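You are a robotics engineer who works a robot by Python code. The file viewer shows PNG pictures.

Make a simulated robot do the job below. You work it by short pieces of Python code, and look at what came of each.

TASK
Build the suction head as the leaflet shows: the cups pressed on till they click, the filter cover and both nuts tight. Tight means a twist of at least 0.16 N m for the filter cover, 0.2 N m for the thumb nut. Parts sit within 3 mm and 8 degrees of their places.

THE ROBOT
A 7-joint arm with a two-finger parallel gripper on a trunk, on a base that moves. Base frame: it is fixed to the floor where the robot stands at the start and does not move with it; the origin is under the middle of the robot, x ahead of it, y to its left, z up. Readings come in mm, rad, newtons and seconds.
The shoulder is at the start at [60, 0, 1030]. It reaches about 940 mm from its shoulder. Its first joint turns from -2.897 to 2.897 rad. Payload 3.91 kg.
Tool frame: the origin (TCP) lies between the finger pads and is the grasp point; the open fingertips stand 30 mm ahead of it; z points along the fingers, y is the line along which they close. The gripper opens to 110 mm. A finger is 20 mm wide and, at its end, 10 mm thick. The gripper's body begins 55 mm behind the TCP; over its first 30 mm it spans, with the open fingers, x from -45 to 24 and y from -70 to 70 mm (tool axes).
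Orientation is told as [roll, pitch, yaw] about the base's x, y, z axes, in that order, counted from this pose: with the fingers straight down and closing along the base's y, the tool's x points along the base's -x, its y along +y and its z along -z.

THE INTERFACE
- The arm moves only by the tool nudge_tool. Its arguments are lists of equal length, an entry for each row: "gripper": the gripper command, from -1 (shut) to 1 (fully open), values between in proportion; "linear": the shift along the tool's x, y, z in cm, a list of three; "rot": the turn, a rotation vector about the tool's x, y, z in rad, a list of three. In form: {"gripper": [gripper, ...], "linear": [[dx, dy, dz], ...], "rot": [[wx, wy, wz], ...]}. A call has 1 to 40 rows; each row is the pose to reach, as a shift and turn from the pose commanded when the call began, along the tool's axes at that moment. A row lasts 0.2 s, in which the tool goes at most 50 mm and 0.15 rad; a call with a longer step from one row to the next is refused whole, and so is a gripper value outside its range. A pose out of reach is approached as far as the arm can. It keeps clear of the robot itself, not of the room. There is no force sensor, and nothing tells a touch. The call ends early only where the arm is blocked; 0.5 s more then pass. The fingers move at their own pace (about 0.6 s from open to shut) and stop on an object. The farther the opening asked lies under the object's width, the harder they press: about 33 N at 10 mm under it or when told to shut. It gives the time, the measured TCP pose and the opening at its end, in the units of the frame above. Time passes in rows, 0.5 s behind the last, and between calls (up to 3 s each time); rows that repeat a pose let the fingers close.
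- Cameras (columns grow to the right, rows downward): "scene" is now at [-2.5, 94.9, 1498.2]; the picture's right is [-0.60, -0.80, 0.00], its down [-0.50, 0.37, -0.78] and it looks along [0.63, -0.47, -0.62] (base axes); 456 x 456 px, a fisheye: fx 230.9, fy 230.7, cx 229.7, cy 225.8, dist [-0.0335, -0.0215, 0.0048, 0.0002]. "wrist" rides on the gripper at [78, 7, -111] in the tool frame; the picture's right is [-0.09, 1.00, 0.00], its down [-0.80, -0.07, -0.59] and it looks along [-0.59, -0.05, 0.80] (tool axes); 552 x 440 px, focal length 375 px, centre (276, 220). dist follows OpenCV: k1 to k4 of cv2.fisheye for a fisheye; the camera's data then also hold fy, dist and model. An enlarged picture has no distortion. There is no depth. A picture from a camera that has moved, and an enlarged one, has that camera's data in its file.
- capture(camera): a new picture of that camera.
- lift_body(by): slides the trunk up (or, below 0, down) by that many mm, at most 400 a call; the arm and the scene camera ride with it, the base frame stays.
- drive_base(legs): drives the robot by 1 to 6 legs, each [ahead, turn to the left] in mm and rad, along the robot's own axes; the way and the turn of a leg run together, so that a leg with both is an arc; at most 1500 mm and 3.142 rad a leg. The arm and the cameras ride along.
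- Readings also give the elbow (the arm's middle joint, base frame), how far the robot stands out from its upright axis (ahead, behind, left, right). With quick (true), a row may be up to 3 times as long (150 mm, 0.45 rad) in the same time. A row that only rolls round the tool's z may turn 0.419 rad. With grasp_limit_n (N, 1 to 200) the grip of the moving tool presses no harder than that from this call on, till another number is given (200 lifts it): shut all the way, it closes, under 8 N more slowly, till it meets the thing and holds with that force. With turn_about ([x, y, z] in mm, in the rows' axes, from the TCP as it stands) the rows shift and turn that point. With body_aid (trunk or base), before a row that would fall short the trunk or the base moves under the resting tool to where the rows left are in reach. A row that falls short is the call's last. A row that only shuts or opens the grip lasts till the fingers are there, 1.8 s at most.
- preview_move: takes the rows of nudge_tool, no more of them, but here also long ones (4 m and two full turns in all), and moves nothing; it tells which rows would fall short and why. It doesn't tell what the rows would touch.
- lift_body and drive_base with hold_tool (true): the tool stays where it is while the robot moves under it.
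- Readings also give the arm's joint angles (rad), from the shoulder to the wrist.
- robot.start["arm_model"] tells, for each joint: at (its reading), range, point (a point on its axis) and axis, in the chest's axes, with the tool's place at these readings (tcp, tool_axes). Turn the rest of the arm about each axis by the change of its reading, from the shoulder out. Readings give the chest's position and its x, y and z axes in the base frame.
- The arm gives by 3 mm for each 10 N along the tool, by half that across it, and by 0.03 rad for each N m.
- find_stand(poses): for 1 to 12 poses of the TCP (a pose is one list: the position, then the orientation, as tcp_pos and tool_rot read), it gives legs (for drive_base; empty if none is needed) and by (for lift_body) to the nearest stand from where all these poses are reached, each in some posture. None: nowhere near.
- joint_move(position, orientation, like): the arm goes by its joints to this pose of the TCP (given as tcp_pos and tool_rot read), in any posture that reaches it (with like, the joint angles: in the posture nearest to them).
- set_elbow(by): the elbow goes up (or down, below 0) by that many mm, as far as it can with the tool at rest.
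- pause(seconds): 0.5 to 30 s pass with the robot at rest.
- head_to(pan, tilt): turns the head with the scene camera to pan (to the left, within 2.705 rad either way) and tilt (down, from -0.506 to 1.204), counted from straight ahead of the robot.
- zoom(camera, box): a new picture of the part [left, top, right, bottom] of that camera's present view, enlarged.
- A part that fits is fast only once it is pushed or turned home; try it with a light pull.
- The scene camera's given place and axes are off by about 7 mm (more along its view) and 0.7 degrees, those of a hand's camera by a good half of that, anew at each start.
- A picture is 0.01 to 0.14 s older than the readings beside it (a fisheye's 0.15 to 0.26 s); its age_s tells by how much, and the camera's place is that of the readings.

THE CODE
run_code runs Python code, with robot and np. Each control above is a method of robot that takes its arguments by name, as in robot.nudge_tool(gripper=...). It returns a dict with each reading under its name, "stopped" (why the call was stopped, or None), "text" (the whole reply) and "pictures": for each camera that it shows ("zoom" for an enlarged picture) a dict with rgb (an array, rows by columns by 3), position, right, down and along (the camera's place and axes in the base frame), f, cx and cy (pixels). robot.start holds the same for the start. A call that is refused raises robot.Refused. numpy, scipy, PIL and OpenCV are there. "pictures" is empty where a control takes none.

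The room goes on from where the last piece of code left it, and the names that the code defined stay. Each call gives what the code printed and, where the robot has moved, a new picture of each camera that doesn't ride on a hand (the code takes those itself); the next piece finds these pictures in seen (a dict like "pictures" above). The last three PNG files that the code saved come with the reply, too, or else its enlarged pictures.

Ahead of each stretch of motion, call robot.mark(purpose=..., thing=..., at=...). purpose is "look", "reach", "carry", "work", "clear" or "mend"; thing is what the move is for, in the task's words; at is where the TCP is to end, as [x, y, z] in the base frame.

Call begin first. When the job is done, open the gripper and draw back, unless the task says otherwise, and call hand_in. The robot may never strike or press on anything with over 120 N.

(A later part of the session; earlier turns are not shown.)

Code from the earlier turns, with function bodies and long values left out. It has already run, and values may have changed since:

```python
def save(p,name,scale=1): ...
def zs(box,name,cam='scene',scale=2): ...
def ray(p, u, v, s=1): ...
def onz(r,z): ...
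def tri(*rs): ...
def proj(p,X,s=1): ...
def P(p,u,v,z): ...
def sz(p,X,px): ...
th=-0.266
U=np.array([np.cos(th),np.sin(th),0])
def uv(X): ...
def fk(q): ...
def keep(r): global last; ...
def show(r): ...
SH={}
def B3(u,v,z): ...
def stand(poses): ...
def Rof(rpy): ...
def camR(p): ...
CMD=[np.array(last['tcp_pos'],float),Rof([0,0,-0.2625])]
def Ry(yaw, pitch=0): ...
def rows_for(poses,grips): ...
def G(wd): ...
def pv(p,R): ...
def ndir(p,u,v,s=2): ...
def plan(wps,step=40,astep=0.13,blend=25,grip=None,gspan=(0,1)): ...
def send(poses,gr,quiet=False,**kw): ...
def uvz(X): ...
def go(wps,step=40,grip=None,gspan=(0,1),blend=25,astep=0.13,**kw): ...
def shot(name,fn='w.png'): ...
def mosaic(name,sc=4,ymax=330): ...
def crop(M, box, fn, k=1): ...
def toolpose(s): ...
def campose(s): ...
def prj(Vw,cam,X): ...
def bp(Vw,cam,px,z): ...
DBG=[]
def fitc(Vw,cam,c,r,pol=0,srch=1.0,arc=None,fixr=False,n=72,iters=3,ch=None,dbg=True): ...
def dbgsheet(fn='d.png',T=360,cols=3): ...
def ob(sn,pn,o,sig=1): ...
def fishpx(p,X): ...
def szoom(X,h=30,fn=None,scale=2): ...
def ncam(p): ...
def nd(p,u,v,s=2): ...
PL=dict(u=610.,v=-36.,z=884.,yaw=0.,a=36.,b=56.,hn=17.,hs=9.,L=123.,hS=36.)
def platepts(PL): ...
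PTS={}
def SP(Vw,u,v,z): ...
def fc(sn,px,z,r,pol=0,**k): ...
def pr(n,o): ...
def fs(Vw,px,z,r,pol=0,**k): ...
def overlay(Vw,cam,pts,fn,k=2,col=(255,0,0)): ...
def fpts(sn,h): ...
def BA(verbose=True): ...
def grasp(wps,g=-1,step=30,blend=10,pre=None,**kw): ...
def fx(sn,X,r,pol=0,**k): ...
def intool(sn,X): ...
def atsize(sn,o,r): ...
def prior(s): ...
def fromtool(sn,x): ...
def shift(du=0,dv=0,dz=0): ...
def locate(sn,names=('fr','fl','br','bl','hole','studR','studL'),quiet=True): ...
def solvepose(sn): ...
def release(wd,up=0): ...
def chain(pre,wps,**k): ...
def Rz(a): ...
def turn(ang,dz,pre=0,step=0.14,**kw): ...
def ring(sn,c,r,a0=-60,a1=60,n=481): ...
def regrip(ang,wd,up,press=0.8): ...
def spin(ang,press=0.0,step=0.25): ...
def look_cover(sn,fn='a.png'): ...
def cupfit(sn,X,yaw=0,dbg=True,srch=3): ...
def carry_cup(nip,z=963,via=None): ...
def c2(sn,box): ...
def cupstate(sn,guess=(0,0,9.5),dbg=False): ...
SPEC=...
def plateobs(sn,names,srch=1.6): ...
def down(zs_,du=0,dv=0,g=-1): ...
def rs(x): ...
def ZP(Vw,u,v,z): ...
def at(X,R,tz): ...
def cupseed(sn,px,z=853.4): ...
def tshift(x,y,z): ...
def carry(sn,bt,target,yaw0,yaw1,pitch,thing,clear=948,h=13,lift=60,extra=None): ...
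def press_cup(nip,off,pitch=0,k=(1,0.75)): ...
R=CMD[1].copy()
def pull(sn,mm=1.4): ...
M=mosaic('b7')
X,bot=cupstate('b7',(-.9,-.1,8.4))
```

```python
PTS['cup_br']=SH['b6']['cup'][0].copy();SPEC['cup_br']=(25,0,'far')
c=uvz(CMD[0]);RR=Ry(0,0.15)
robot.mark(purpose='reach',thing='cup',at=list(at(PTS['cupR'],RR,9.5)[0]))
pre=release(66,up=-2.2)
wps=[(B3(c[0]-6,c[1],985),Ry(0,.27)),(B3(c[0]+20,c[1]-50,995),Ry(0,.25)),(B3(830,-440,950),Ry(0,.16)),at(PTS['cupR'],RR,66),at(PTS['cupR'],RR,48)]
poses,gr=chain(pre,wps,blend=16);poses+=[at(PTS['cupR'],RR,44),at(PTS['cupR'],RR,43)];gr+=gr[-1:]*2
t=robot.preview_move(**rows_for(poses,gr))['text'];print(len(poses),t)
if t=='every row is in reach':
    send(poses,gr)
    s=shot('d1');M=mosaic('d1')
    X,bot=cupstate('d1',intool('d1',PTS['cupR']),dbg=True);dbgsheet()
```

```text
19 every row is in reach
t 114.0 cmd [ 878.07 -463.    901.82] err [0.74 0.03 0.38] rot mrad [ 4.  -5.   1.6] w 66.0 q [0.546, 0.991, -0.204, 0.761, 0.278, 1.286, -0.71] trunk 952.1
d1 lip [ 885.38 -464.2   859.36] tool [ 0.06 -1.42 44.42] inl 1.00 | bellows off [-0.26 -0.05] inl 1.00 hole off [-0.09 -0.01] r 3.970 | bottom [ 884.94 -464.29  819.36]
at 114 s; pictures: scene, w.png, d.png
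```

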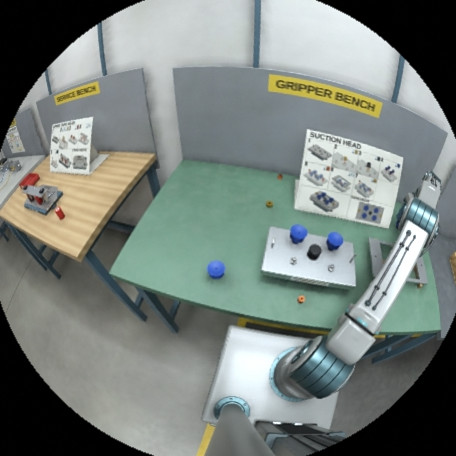

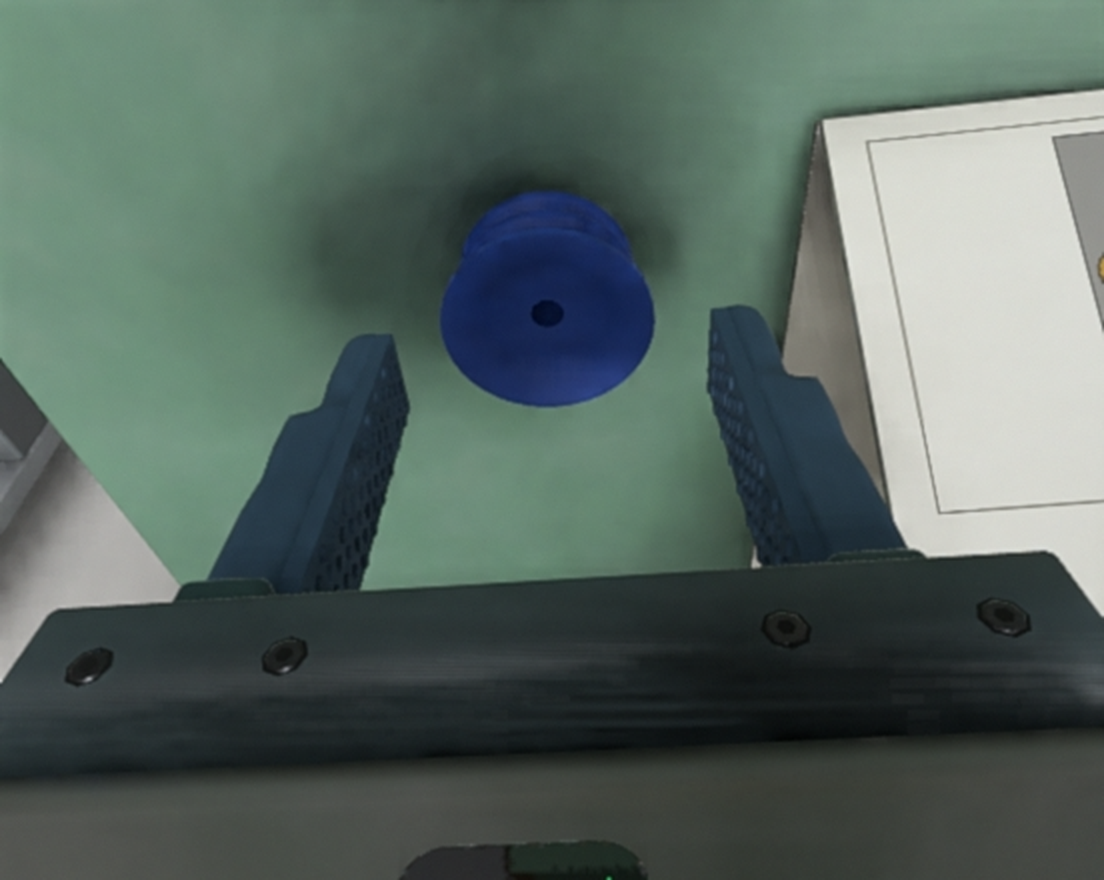

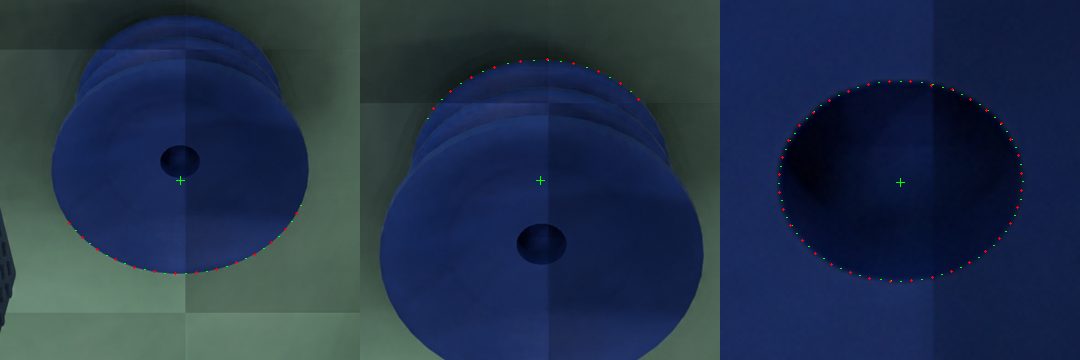

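```python
cm=campose(s);c0_=uvz(bp(M,cm,[821*2,121*2],819.3)[0]);print(c0_)
a_=uvz(bp(M,cm,[889*2,510*2],819.3)[0]);o_=uvz(cm[0]);e_=o_+(a_-o_)*(c0_[1]-o_[1])/(a_[1]-o_[1]);sl=(e_[2]-c0_[2])/(e_[0]-c0_[0]);print(e_,sl)
R=CMD[1].copy();pg=tshift(-.6,-1.2,34.5)
cor=uvz(pg+R@[-24,70,-55]);gap=(c0_[0]+(cor[2]-c0_[2])/sl-cor[0]);print('body corner',cor,'gap',gap,'finger v',uvz(pg+R@[0,48,0])[1])
if gap>12:
    grasp([(tshift(-.6,-1.2,13),R),(pg,R)],step=18,blend=5)
    s=shot('d2');M=mosaic('d2')
    X,bot=cupstate('d2')
```

```text
[ 859.64 -395.01  819.3 ]
[ 906.3  -395.01  902.57] 1.784577689449005
body corner [ 899.33 -394.2   925.76] gap 19.96327621768637 finger v -416.2000000000001
t 115.7 cmd [ 883.82 -464.2   867.79] err [0.34 1.76 0.51] rot mrad [ 4.  -1.   1.6] w 46.8 q [0.543, 1.037, -0.197, 0.77, 0.279, 1.234, -0.71] trunk 952.1
d2 lip [ 884.09 -462.43  859.46] tool [ 1.6  -0.35  8.79] inl 1.00 | bellows off [-0.24  0.11] inl 1.00 hole off [-0.06  0.23] r 3.977 | bottom [ 883.68 -462.26  819.46]
at 116 s; pictures: scene, w.png
```

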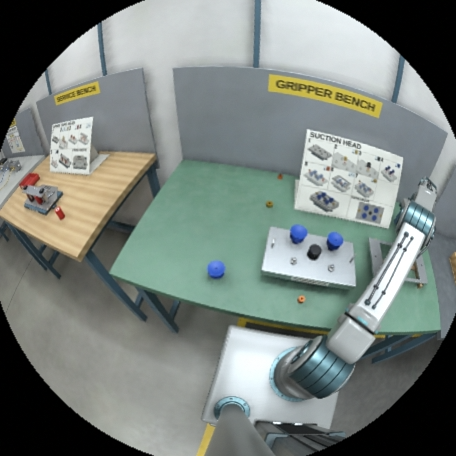

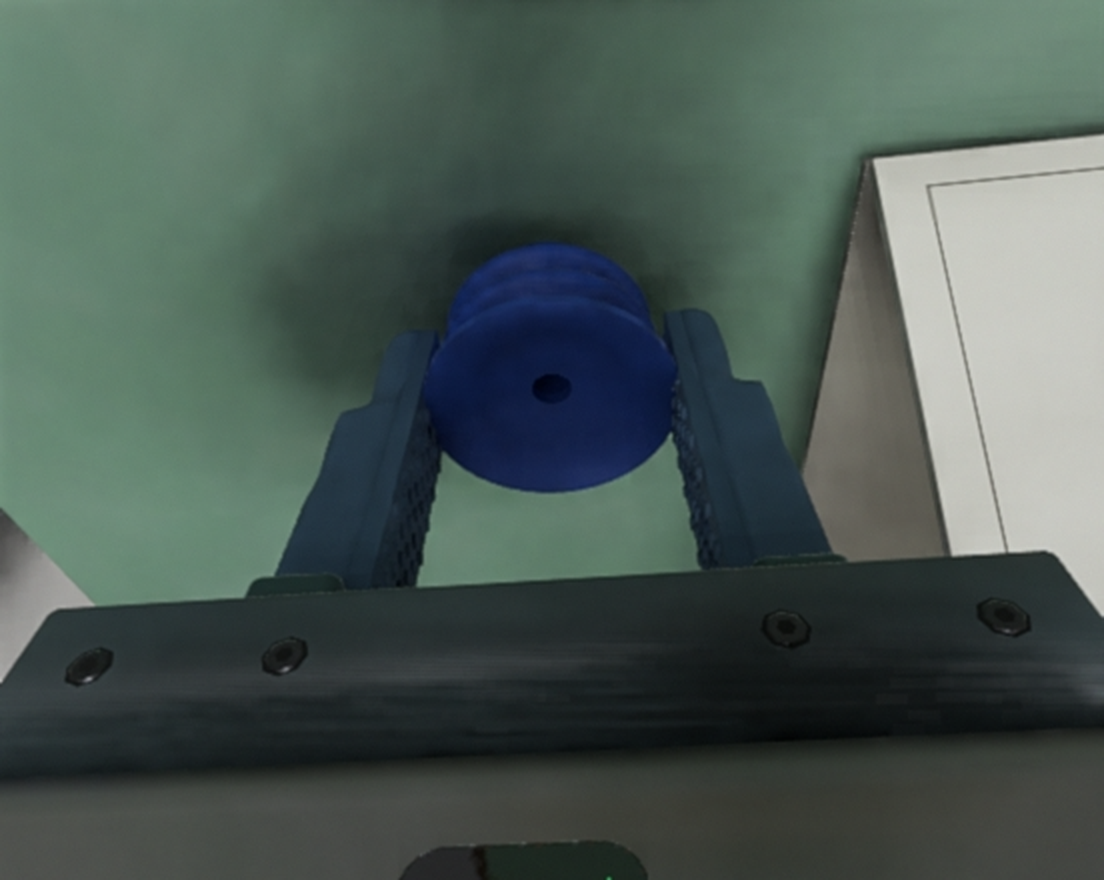

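```python
bt=intool('d2',bot);print(bt)
carry('d2',bt,PTS['fr'],0,0,0.15,'cup')
s=shot('d3');M=mosaic('d3');locate('d3',('studR','covtop','cup_bl','cup_br','fl'))
X,bot=cupstate('d3',(1.6,-.3,8.8));print('bottom - nipple',uvz(bot-PTS['fr']))
Sz=szoom(PTS['fr']+[0,0,15],16,'b.png')
```

```text
[ 8.01 -0.35 48.27]
t 119.6 cmd [575.31 -92.01 963.43] err [0.98 1.   1.07] rot mrad [2.  1.  0.3] w 46.8 q [0.03, -0.23, -0.065, 2.386, 0.0, 0.84, -0.093] trunk 951.6
studR cup_br fl d3 n 3 cost 0.3 pose [576.34 -91.35 964.84] pose-cmd [1.03 0.65 1.41] [1.37 2.56 1.67]
d3 lip [576.01 -91.76 955.88] tool [ 1.64 -0.41  8.81] inl 0.96 | bellows off [-0.18  0.09] inl 0.85 hole off [-0.04  0.26] r 3.971 | bottom [575.71 -91.61 915.88]
bottom - nipple [ 1.11  0.75 14.38]
at 120 s; pictures: scene, w.png, b.png
```

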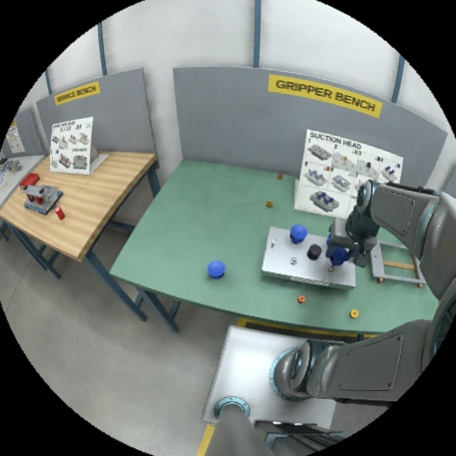

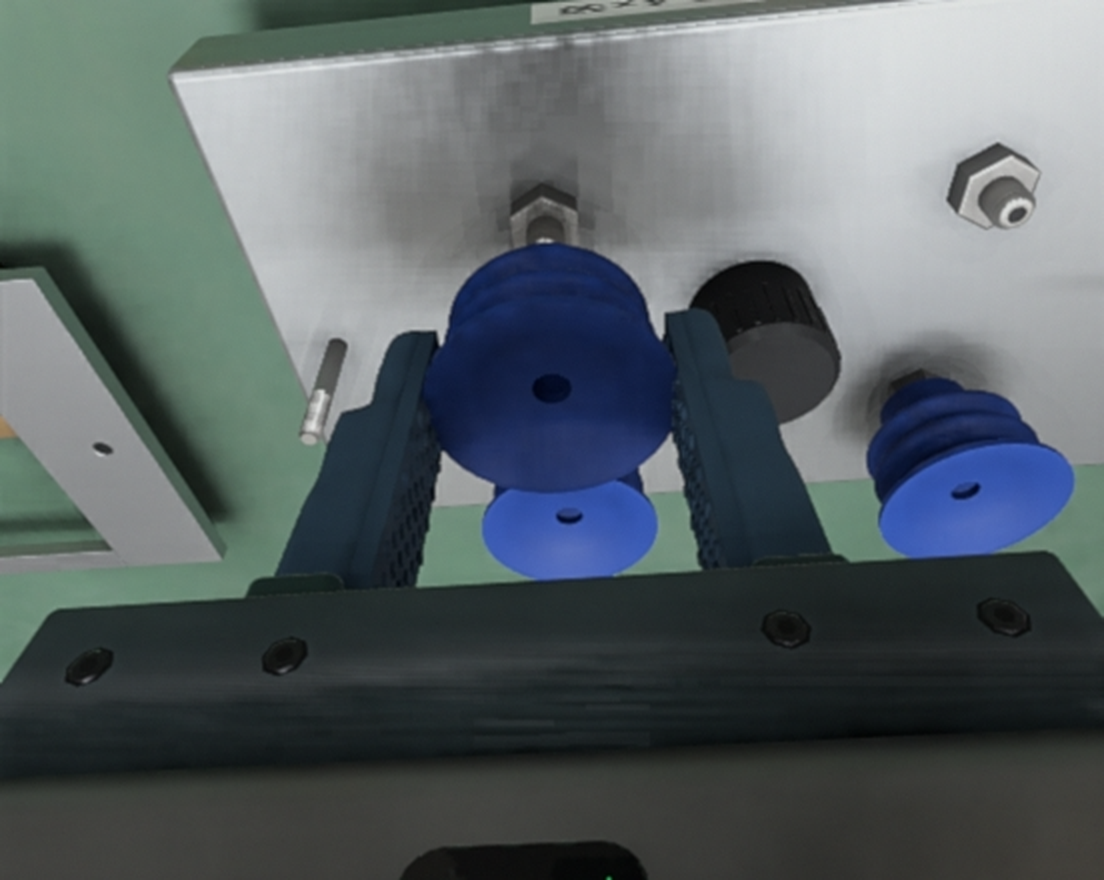

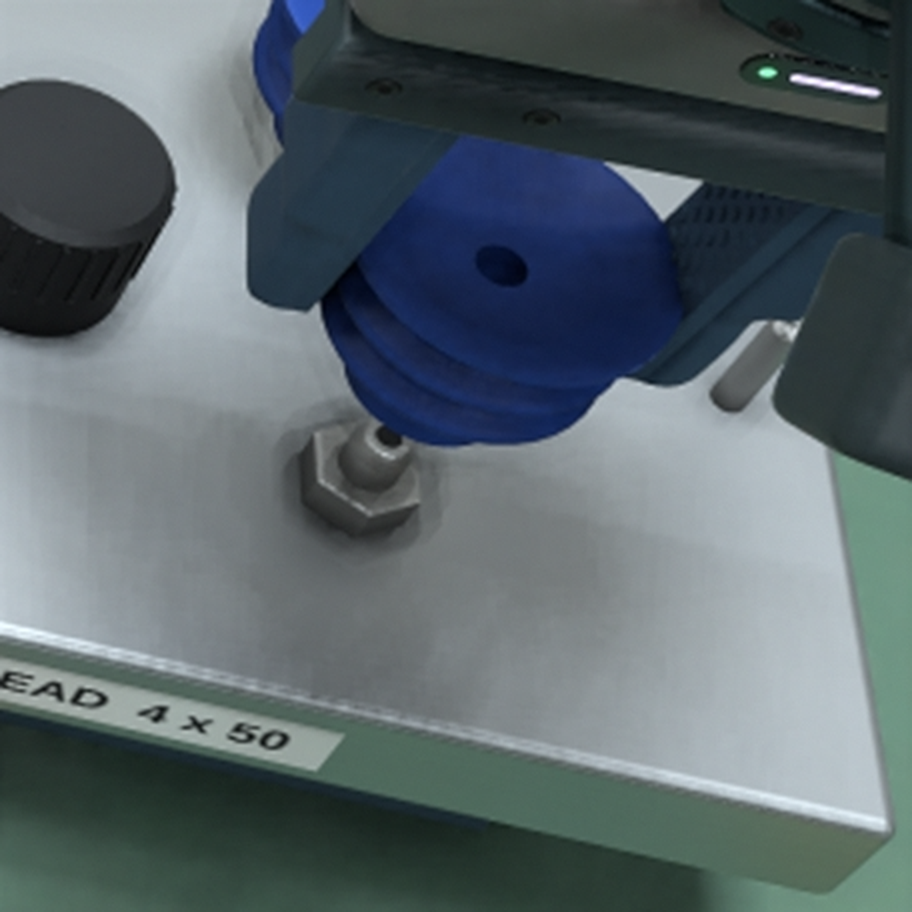

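```python
def press_cup(off,pitch=0,k=(0.85,0.8),over=7.5):
    du,dv=-off[0]*k[0],-off[1]*k[1];h=off[2];seat=h+10.3;R=CMD[1].copy();cpl=0.5*np.sin(pitch)*np.cos(pitch)
    zs_=[h*.4,h-3,h,h+3,h+6.5,seat,seat+3,seat+5.5,seat+over]
    robot.mark(purpose='work',thing='cup',at=list(shift(du,dv,-seat)))
    return send([(shift(du+cpl*max(z-seat,0),dv,-z),R) for z in zs_],[-1]*len(zs_))
def cupcheck(sn,nip,refs,g):
    s=shot(sn,None);M=mosaic(sn);locate(sn,refs)
    X,bot=cupstate(sn,g);print('bottom - nipple',uvz(bot-PTS[nip]),'over plate',bot[2]-PL['z']);return bot[2]-PL['z']
refs=('studR','covtop','cup_bl','cup_br','fl')
press_cup(uvz(bot-PTS['fr']),0.15)
h=cupcheck('d4','fr',refs,(1.6,-.3,8.3))
if h<8.1:
    pull('d4',1.9);h=cupcheck('d5','fr',refs,intool('d4',SH['d4']['cup'][0]))
Sz=szoom(PTS['fr']+[0,0,15],16,'b.png')
```

```text
t 121.5 cmd [574.92 -92.6  931.25] err [0.26 0.36 8.55] rot mrad [11.9 -3.  -1.2] w 46.8 q [0.03, -0.192, -0.077, 2.435, 0.017, 0.749, -0.115] trunk 950.6
fl d4 n 1 cost 0.2 pose [575.16 -92.19 939.99] pose-cmd [0.24 0.41 8.74] [11.64 -2.18 -0.21]
d4 lip [575.48 -92.25 930.65] tool [ 1.1  -0.17  9.28] inl 1.00 | bellows off [-0.52  0.03] inl 0.89 hole off [-0.25  0.06] r 3.992 | bottom [574.62 -92.19 890.65]
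bottom - nipple [  0.02   0.16 -10.85] over plate 7.035518975495052
t 122.4 cmd [575.06 -92.6  941.89] err [ 0.14  0.26 -2.09] rot mrad [11.9 -1.  -3.2] w 46.8 q [0.03, -0.197, -0.077, 2.436, 0.016, 0.752, -0.112] trunk 949.8
fl d5 n 1 cost 0.2 pose [575.19 -92.24 940.  ] pose-cmd [ 0.12  0.36 -1.9 ] [11.3  -0.43 -1.32]
d5 lip [575.28 -92.25 930.81] tool [ 1.28 -0.11  9.1 ] inl 1.00 | bellows off [-0.42  0.02] inl 0.85 hole off [-0.18  0.03] r 3.984 | bottom [574.59 -92.22 890.81]
bottom - nipple [ -0.01   0.13 -10.69] over plate 7.198146920919726
at 122 s; pictures: scene, b.png
```

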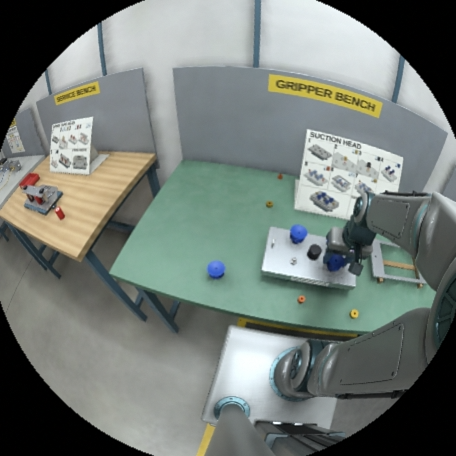

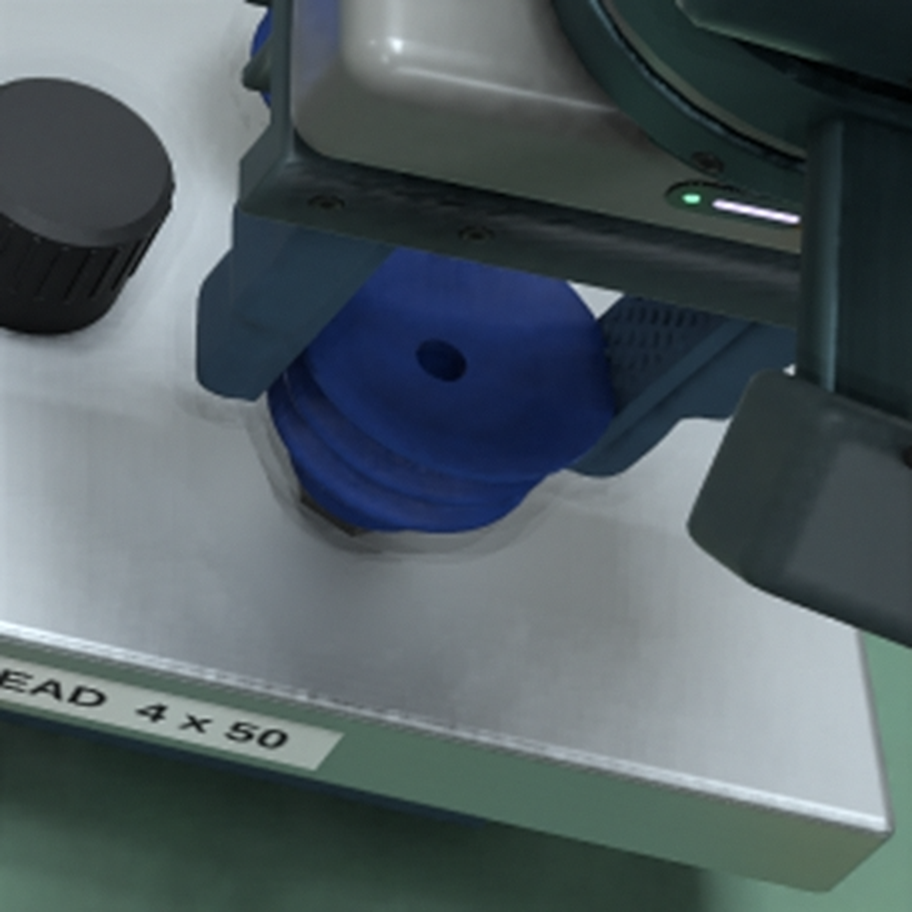

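```python
PTS['cup_fr']=PTS['fr']*[1,1,0]+[0,0,931.2];SPEC['cup_fr']=(25,0,'far')
c=uvz(CMD[0]);RF=Ry(0,0)
robot.mark(purpose='reach',thing='cup',at=list(at(PTS['cupF'],RF,9.5)[0]))
pre=release(66,up=-1.9)
wps=[(B3(c[0]-4,c[1],985),Ry(0,.14)),(B3(c[0]-8,c[1]+45,990),Ry(0,.12)),(B3(535,160,975),Ry(0,.02)),at(PTS['cupF'],RF,72),at(PTS['cupF'],RF,48)]
poses,gr=chain(pre,wps,blend=16);poses+=[at(PTS['cupF'],RF,44),at(PTS['cupF'],RF,43)];gr+=gr[-1:]*2
t=robot.preview_move(**rows_for(poses,gr))['text'];print(len(poses),t)
if t=='every row is in reach':
    send(poses,gr)
    s=shot('e1');M=mosaic('e1')
    X,bot=cupstate('e1',intool('e1',PTS['cupF']),dbg=True);dbgsheet()
```

```text
16 every row is in reach
t 126.1 cmd [519.93 224.68 902.3 ] err [-0.29  1.79 -0.6 ] rot mrad [ 3. -1. -2.] w 65.6 q [-0.349, 0.18, 0.588, 2.178, -0.138, 0.817, 1.03] trunk 950.1
e1 lip [518.84 224.51 859.24] tool [ 0.9  -2.34 42.97] inl 1.00 | bellows off [-0.15 -0.05] inl 1.00 hole off [-0.04 -0.  ] r 3.965 | bottom [518.59 224.42 819.24]
at 126 s; pictures: scene, w.png, d.png
```

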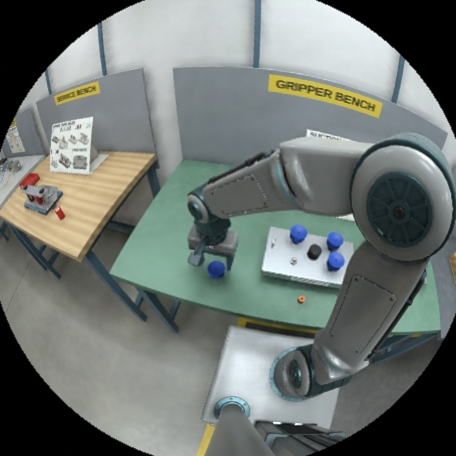

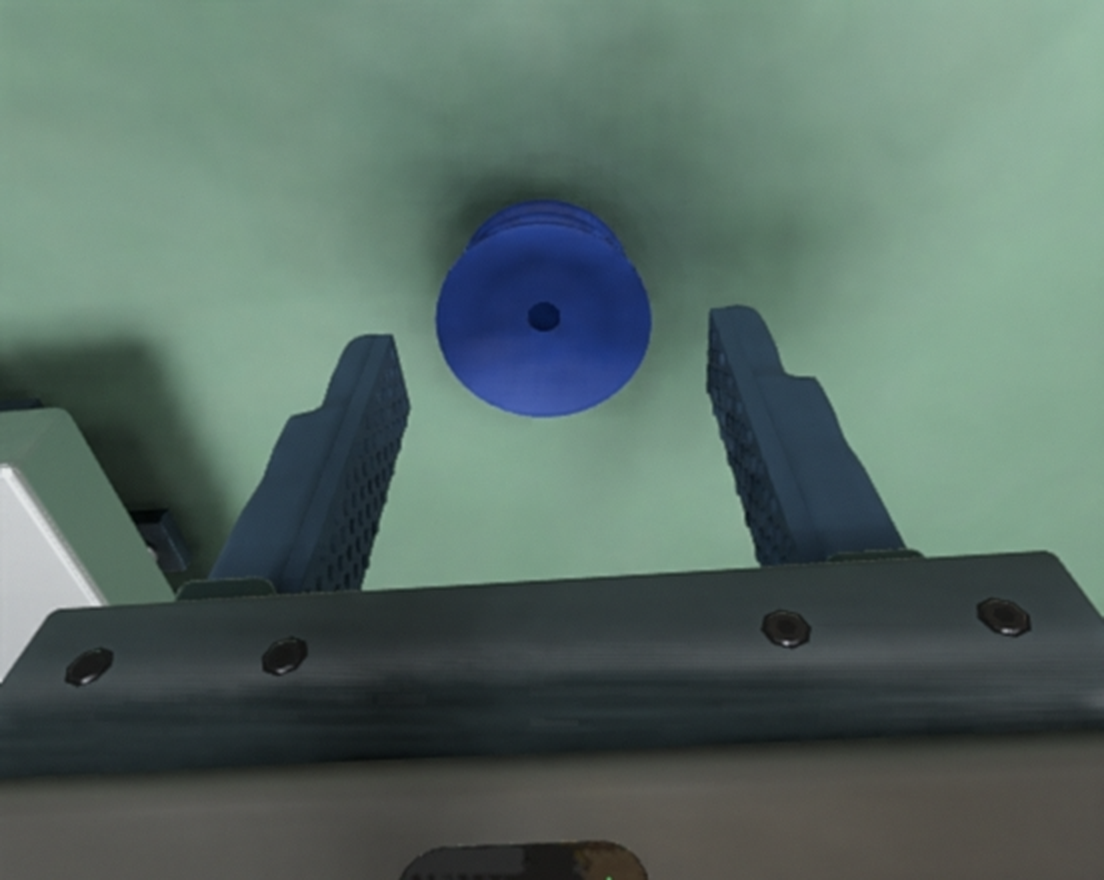

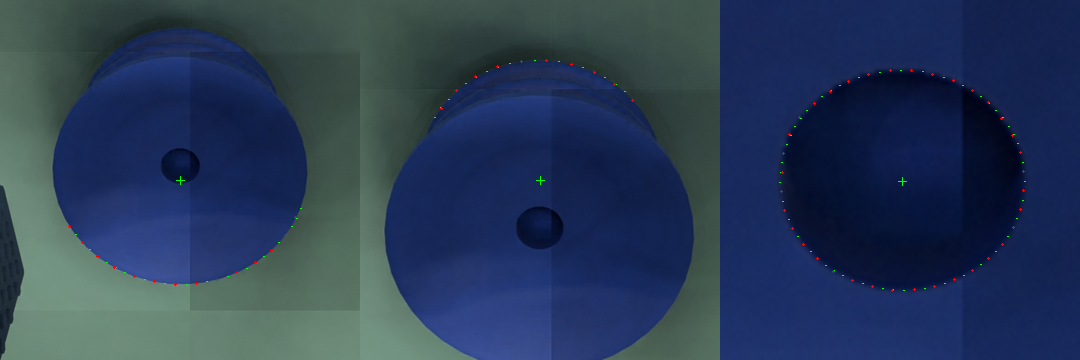

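```python
R=CMD[1].copy()
grasp([(tshift(.8,-1.9,13),R),(tshift(.8,-1.9,33.5),R)],step=18,blend=5)
s=shot('e2',None);M=mosaic('e2')
X,bot=cupstate('e2');bt=intool('e2',bot);print(bt)
if 45<last['gripper_width']<49 and np.abs(bt[:2]).max()<3:
    carry('e2',bt,PTS['fl'],0,0,0,'cup',lift=85)
    s=shot('e3');M=mosaic('e3');locate('e3',('studL','covtop','cup_bl','cup_br','cup_fr'))
    X,bot=cupstate('e3',intool('e2',SH['e2']['cup'][0]));print('bottom - nipple',uvz(bot-PTS['fl']))
    Sz=szoom(PTS['fl']+[0,0,15],16,'b.png')
```

```text
t 128.0 cmd [519.13 222.78 868.8 ] err [ 0.86  2.02 -0.7 ] rot mrad [ 3. -1. -2.] w 48.8 q [-0.375, 0.243, 0.565, 2.225, -0.197, 0.719, 1.08] trunk 950.1
e2 lip [520.02 224.41 858.57] tool [ 0.19 -0.08  9.5 ] inl 1.00 | bellows off [-0.23  0.03] inl 1.00 hole off [-0.04 -0.01] r 3.976 | bottom [519.64 224.46 818.57]
[ 0.61 -0.12 49.5 ]
t 130.7 cmd [575.2   19.75 964.  ] err [-0.71  1.62  0.7 ] rot mrad [ 3. -1. -2.] w 48.8 q [-0.038, -0.127, 0.229, 2.285, 0.035, 0.979, 0.25] trunk 950.1
studL e3 n 1 cost 0.3 pose [574.58  21.08 964.71] pose-cmd [-0.62  1.33  0.71] [ 2.42 -0.93 -0.88]
e3 lip [575.01  20.99 954.67] tool [-0.43 -0.11 10.04] inl 1.00 | bellows off [-0.49  0.01] inl 0.95 hole off [-0.24 -0.02] r 3.994 | bottom [574.2   21.   914.67]
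bottom - nipple [-0.4   1.36 13.17]
at 131 s; pictures: scene, w.png, b.png
```

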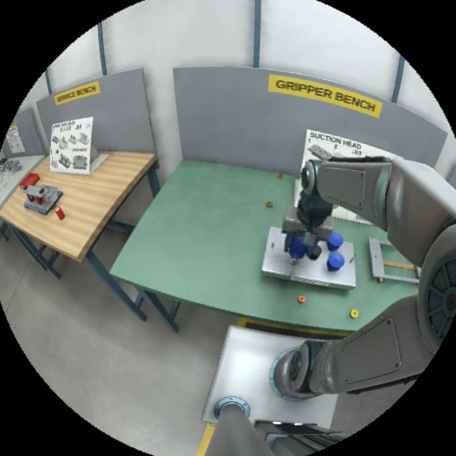

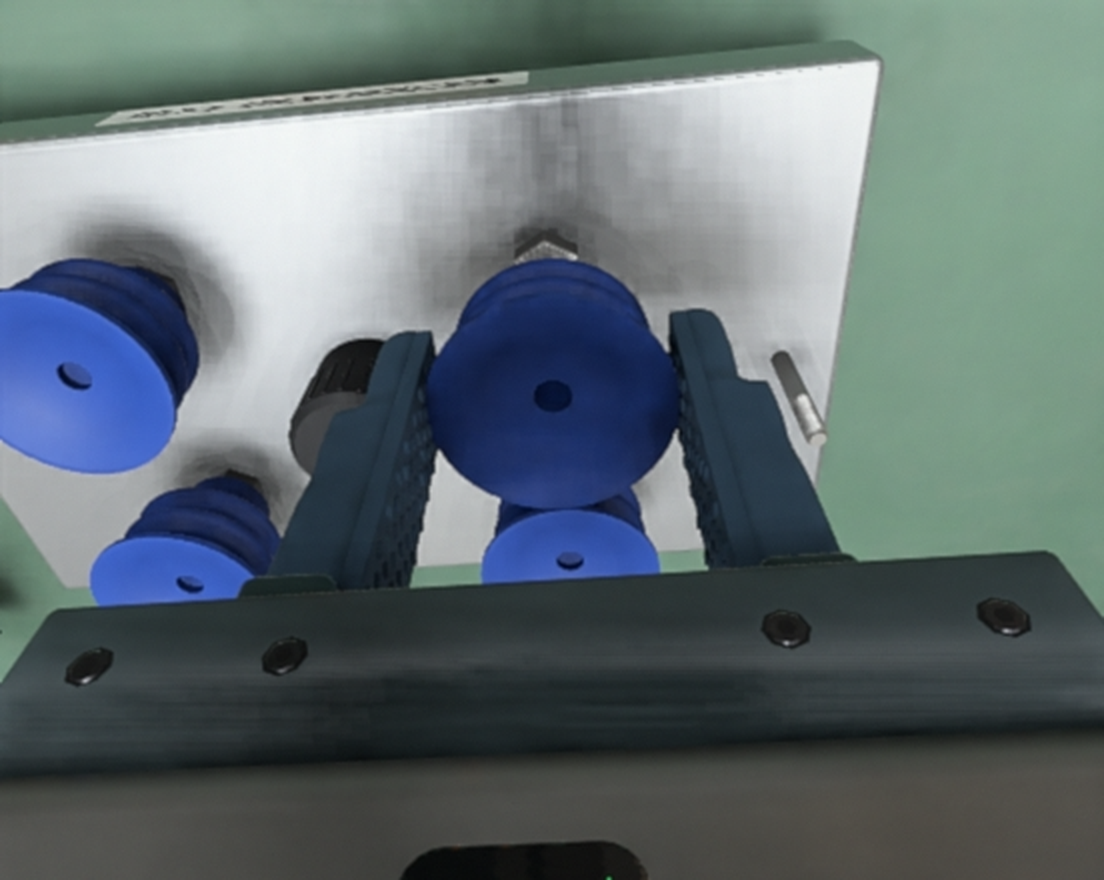

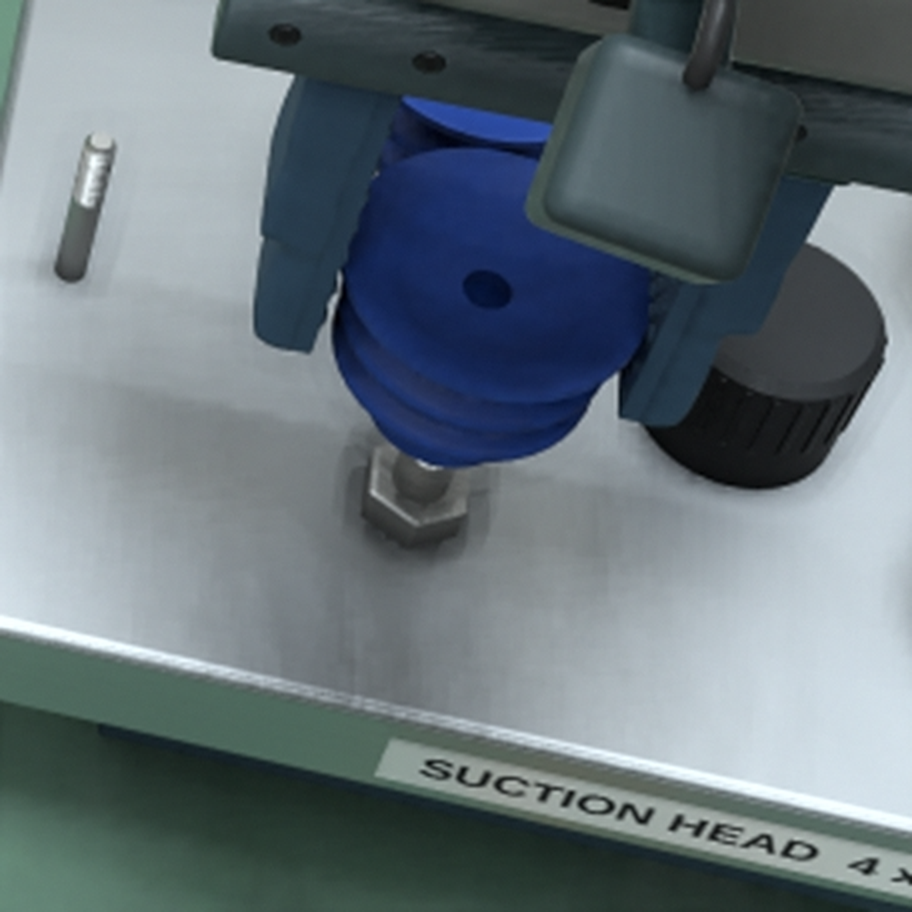

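```python
for n in ['bl','br','fr','fl']:
    PTS['h_'+n]=PTS[n]*[1,1,0]+B3(0.1,0,925.3);SPEC['h_'+n]=(3.97,1,None)
refs=('studL','h_bl','h_br','h_fr')
locate('e3',refs);X,bot=cupstate('e3',(0.2,-.1,9.5));off=uvz(bot-PTS['fl']);print(off)
if np.abs(off[:2]).max()<2:
    press_cup(off,0,k=(.9,.85))
    h=cupcheck('e4','fl',refs,(0.2,-.1,9.2))
    if h<8.1:
        pull('e4',1.9);h=cupcheck('e5','fl',refs,intool('e4',SH['e4']['cup'][0]))
Sz=szoom(PTS['fl']+[0,0,15],16,'b.png')
```

```text
studL h_bl h_br h_fr e3 n 4 cost 2.2 pose [575.01  21.29 964.23] pose-cmd [-0.19  1.54  0.23] [ 1.47 -1.28 -0.44]
e3 lip [575.47  21.18 954.17] tool [-0.45 -0.13 10.06] inl 1.00 | bellows off [-0.5   0.01] inl 0.95 hole off [-0.25 -0.01] r 3.996 | bottom [574.63  21.18 914.17]
[ 0.04  1.55 12.66]
t 132.5 cmd [575.16  18.43 933.54] err [-0.66  2.11  7.56] rot mrad [ 4. -3. -2.] w 48.8 q [-0.038, -0.089, 0.229, 2.328, 0.026, 0.899, 0.253] trunk 950.4
studL h_fr e4 n 2 cost 0.8 pose [575.07  19.65 940.5 ] pose-cmd [-0.1   1.22  6.96] [ 2.63 -3.32 -0.65]
e4 lip [575.27  19.6  930.72] tool [-0.17 -0.08  9.78] inl 0.96 | bellows off [-0.33 -0.  ] inl 1.00 hole off [-0.15 -0.03] r 3.985 | bottom [574.72  19.59 890.72]
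bottom - nipple [  0.13  -0.04 -10.78] over plate 7.105572781742808
t 133.4 cmd [574.97  18.43 942.4 ] err [-0.37  2.14 -1.3 ] rot mrad [ 4. -1. -2.] w 48.8 q [-0.038, -0.094, 0.229, 2.328, 0.028, 0.902, 0.251] trunk 950.3
studL h_fr e5 n 2 cost 0.8 pose [575.12  19.67 940.51] pose-cmd [ 0.15  1.24 -1.89] [ 2.49 -1.74 -0.29]
e5 lip [575.25  19.61 930.76] tool [-0.11 -0.08  9.75] inl 0.96 | bellows off [-0.31  0.  ] inl 1.00 hole off [-0.12 -0.02] r 3.983 | bottom [574.74  19.61 890.76]
bottom - nipple [  0.15  -0.02 -10.74] over plate 7.147888520338142
at 133 s; pictures: scene, b.png
```

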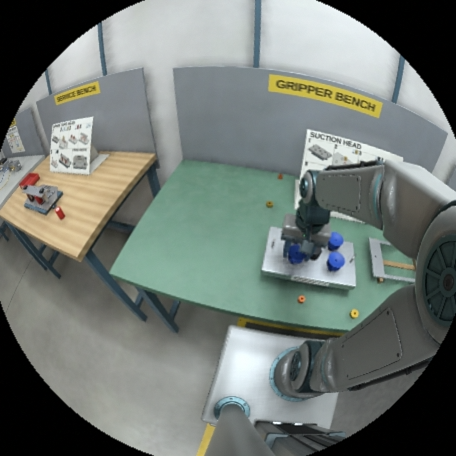

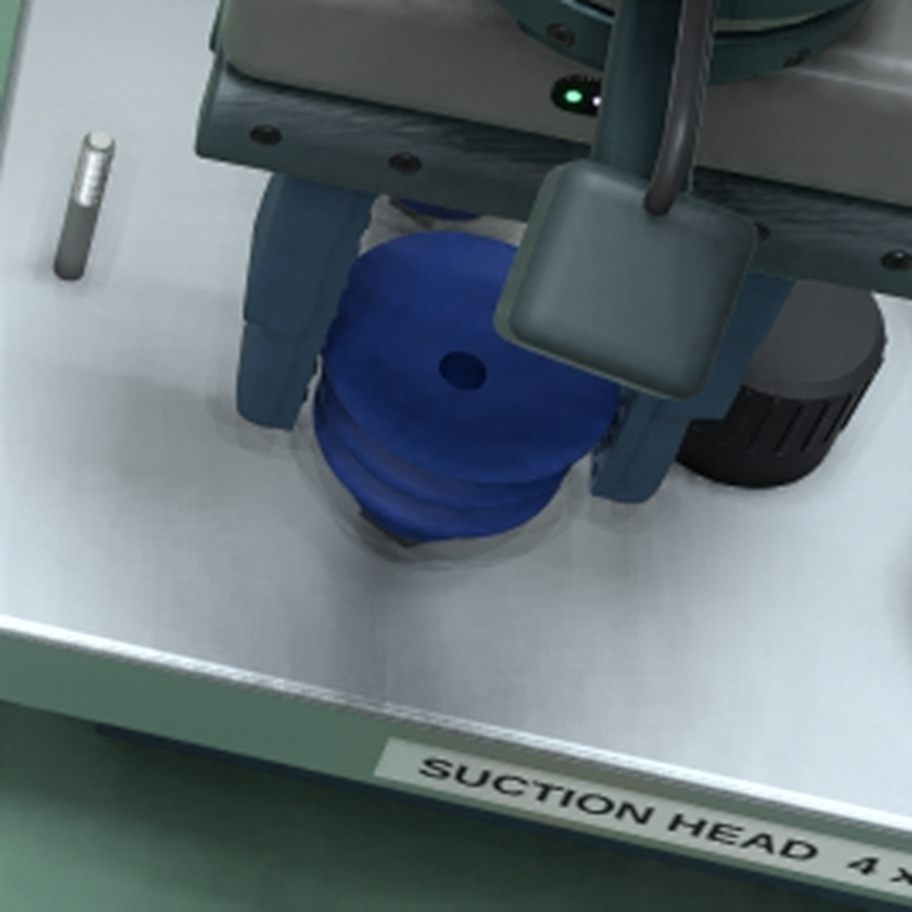

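```python
c=uvz(CMD[0]);RS=Ry(-0.42,0.4);SBc=B3(1026.7,94.5,828.2)
robot.mark(purpose='reach',thing='spacer',at=list(at(SBc,RS,27)[0]))
pre=release(64,up=-1.9)
poses,gr=chain(pre,[(B3(c[0],c[1],985),Ry(0)),(B3(c[0]+50,c[1]+20,992),Ry(-.04,.04)),(B3(880,135,960),Ry(-.38,.36)),at(SBc,RS,110),at(SBc,RS,70)],blend=16,grip=G(40),gspan=(0.3,1))
poses+=[at(SBc,RS,66),at(SBc,RS,65)];gr+=gr[-1:]*2
t=robot.preview_move(**rows_for(poses,gr))['text'];print(len(poses),t,gr)
box=np.array([[x,y,z] for x in(-35,35) for y in(-75,75) for z in(-55,-125)]+[[-45,y,-55] for y in(-25,25)])
for p,R in poses[8:]+[at(SBc,RS,27)]:
    b=np.array([uvz(p+R@x) for x in box]);print(b[:,0].max().round(),b[:,1].min().round(),end=' | ')
if t=='every row is in reach':
    send(poses,gr)
    s=shot('g1');M=mosaic('g1')
```

```text
19 every row is in reach [-1, 0.16363636363636358, 0.16363636363636358, 0.16363636363636358, 0.16363636363636358, 0.16363636363636358, -0.2727272727272727, -0.2727272727272727, -0.2727272727272727, -0.2727272727272727, -0.2727272727272727, -0.2727272727272727, -0.2727272727272727, -0.2727272727272727, -0.2727272727272727, -0.2727272727272727, -0.2727272727272727, -0.2727272727272727, -0.2727272727272727]
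803.0 14.0 | 839.0 28.0 | 874.0 42.0 | 909.0 56.0 | 945.0 56.0 | 980.0 48.0 | 1016.0 41.0 | 1037.0 35.0 | 1042.0 33.0 | 1044.0 32.0 | 1044.0 32.0 | 1058.0 26.0 | t 137.6 cmd [1003.59  104.82  888.07] err [0.21 0.56 0.73] rot mrad [-0.   2.2  2.6] w 39.6 q [-0.239, 0.951, 0.14, 0.909, -0.443, 1.019, 0.908] trunk 950.0
at 138 s; pictures: scene, w.png
```

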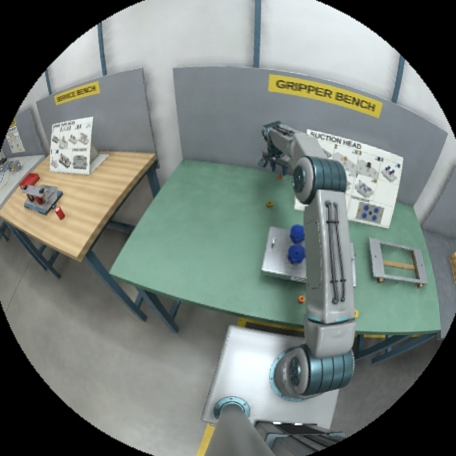

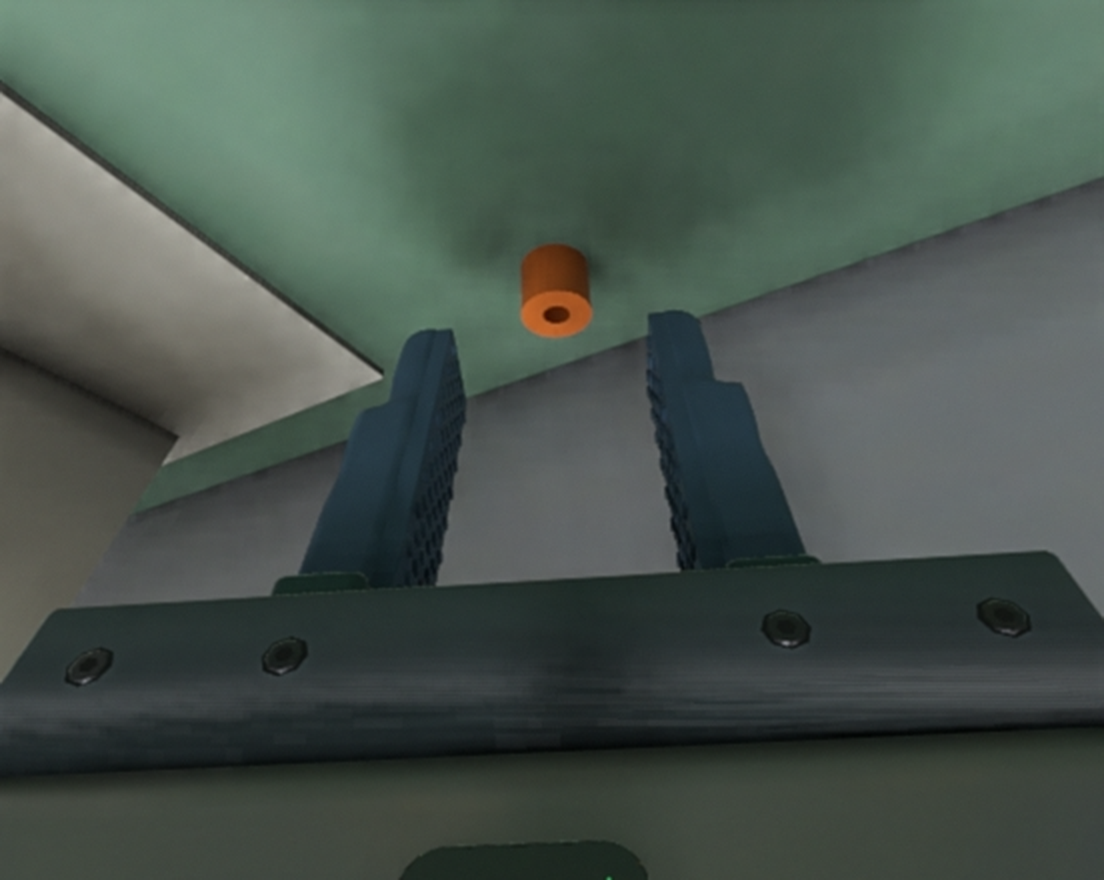

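```python
cm=campose(s)
print('wall',uvz(bp(M,cm,[520*2,382*2],819.3)[0]),uvz(bp(M,cm,[1000*2,213*2],819.3)[0]),'leaflet',uvz(bp(M,cm,[383*2,373*2],819.3)[0]),uvz(bp(M,cm,[10*2,86*2],819.3)[0]))
a=-24
b=pr('bot',fc('g1',(555,266),819.3,9,0,srch=2,arc=(a+110,a+250)))
for z in (836,837,838):
    t=pr('top',fc('g1',(556,313),z,9,0,srch=1.5));h=pr('hole',fc('g1',(556,314),z,3.4,1,srch=1.2))
    if z!=837: del DBG[-2:]
dbgsheet()
Sz=szoom(SBc+[0,0,40],22,'b.png')
```

```text
wall [1069.57   59.39  819.3 ] [1068.35  199.37  819.3 ] leaflet [1042.92   24.79  819.3 ] [928.39  24.74 819.3 ]
bot [1029.21   94.09  819.3 ] d=17.91 med=0.01 inl=1.00
top [1028.41   94.48  836.  ] d=17.88 med=0.02 inl=0.97
hole [1028.41   94.49  836.  ] d=7.02 med=0.01 inl=1.00
top [1027.35   95.02  837.  ] d=17.73 med=0.02 inl=0.97
hole [1027.34   95.03  837.  ] d=6.96 med=0.01 inl=1.00
top [1026.28   95.55  838.  ] d=17.59 med=0.02 inl=0.97
hole [1026.28   95.57  838.  ] d=6.91 med=0.01 inl=1.00
at 138 s; pictures: d.png, b.png
```

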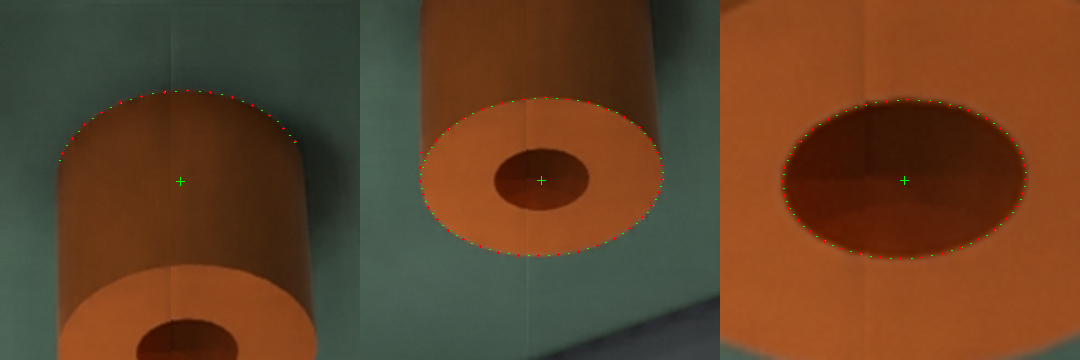

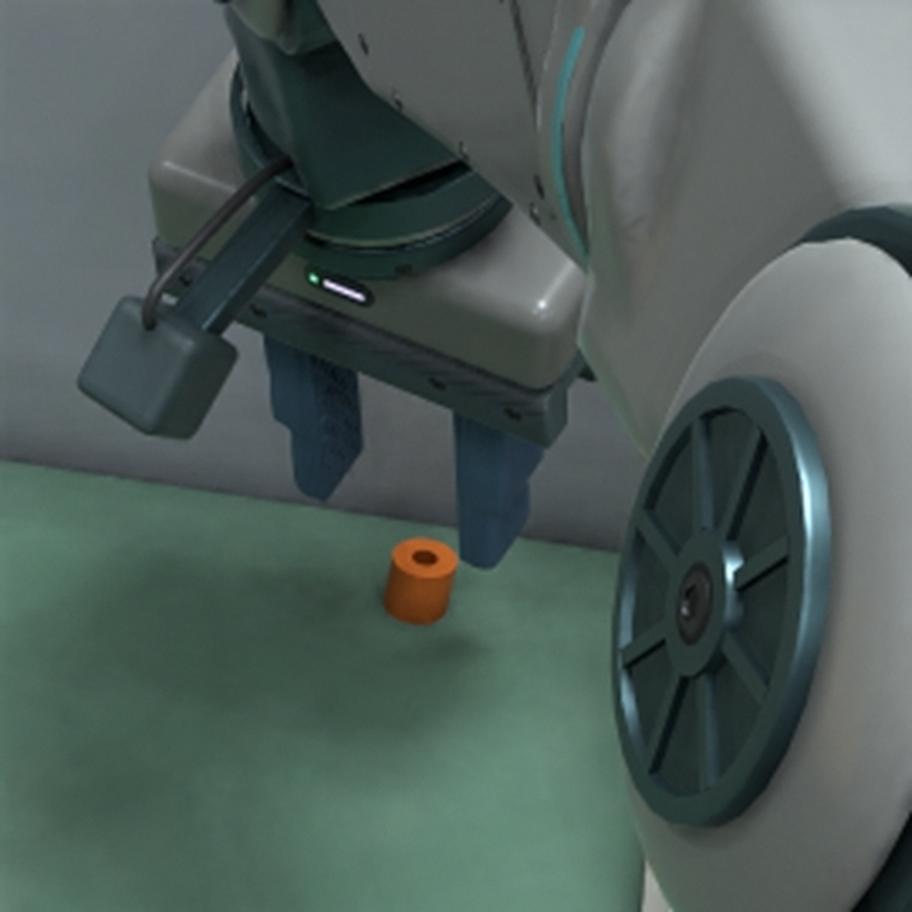

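```python
ct=intool('g1',b['c']+[0,0,8]);print(ct)
R=CMD[1].copy()
grasp([(tshift(ct[0]-.3,ct[1],ct[2]-28-20),R),(tshift(ct[0]-.3,ct[1],ct[2]-28),R)],step=18,blend=5)
s=shot('g2');M=mosaic('g2')
def spstate(sn,guess,dbg=False):
    p,R=toolpose(SH[sn]);a=np.degrees(np.arctan2(-R[1,0],-R[0,0])-th)
    h=fx(sn,fromtool(sn,guess),3.52,1,srch=2,dbg=False);h=fx(sn,h['c'],3.52,1,srch=.7,dbg=dbg)
    t=fx(sn,h['c'],8.98,0,srch=.8,arc=[(a-55,a+55),(a+125,a+235)],dbg=dbg);X=atsize(sn,t,8.98)
    b=fx(sn,X-[0,0,16],8.98,0,srch=1,arc=(a+135,a+225),fixr=True,dbg=dbg)
    print(sn,'top',uvz(X),'tool',intool(sn,X),'inl %.2f'%t['inl'],'by hole',intool(sn,atsize(sn,h,3.52)),'| bottom off',uvz(b['c']-X),'inl %.2f'%b['inl'])
    SH[sn]['sp']=(X,b['c']);return X,b['c']
X,bot=spstate('g2',intool('g2',b['c']+[0,0,16]),True);dbgsheet()
```

```text
[-1.61  0.22 67.82]
t 139.2 cmd [1019.44   97.98  852.13] err [0.45 0.07 0.67] rot mrad [-2.1  2.  -2.2] w 16.7 q [-0.232, 1.037, 0.131, 0.846, -0.443, 0.993, 0.899] trunk 950.0
g2 top [1029.98   93.38  835.3 ] tool [-3.41 -0.15 20.61] inl 0.97 by hole [-2.45 -0.04 19.11] | bottom off [ -0.12   0.06 -16.  ] inl 1.00
at 139 s; pictures: scene, w.png, d.png
```

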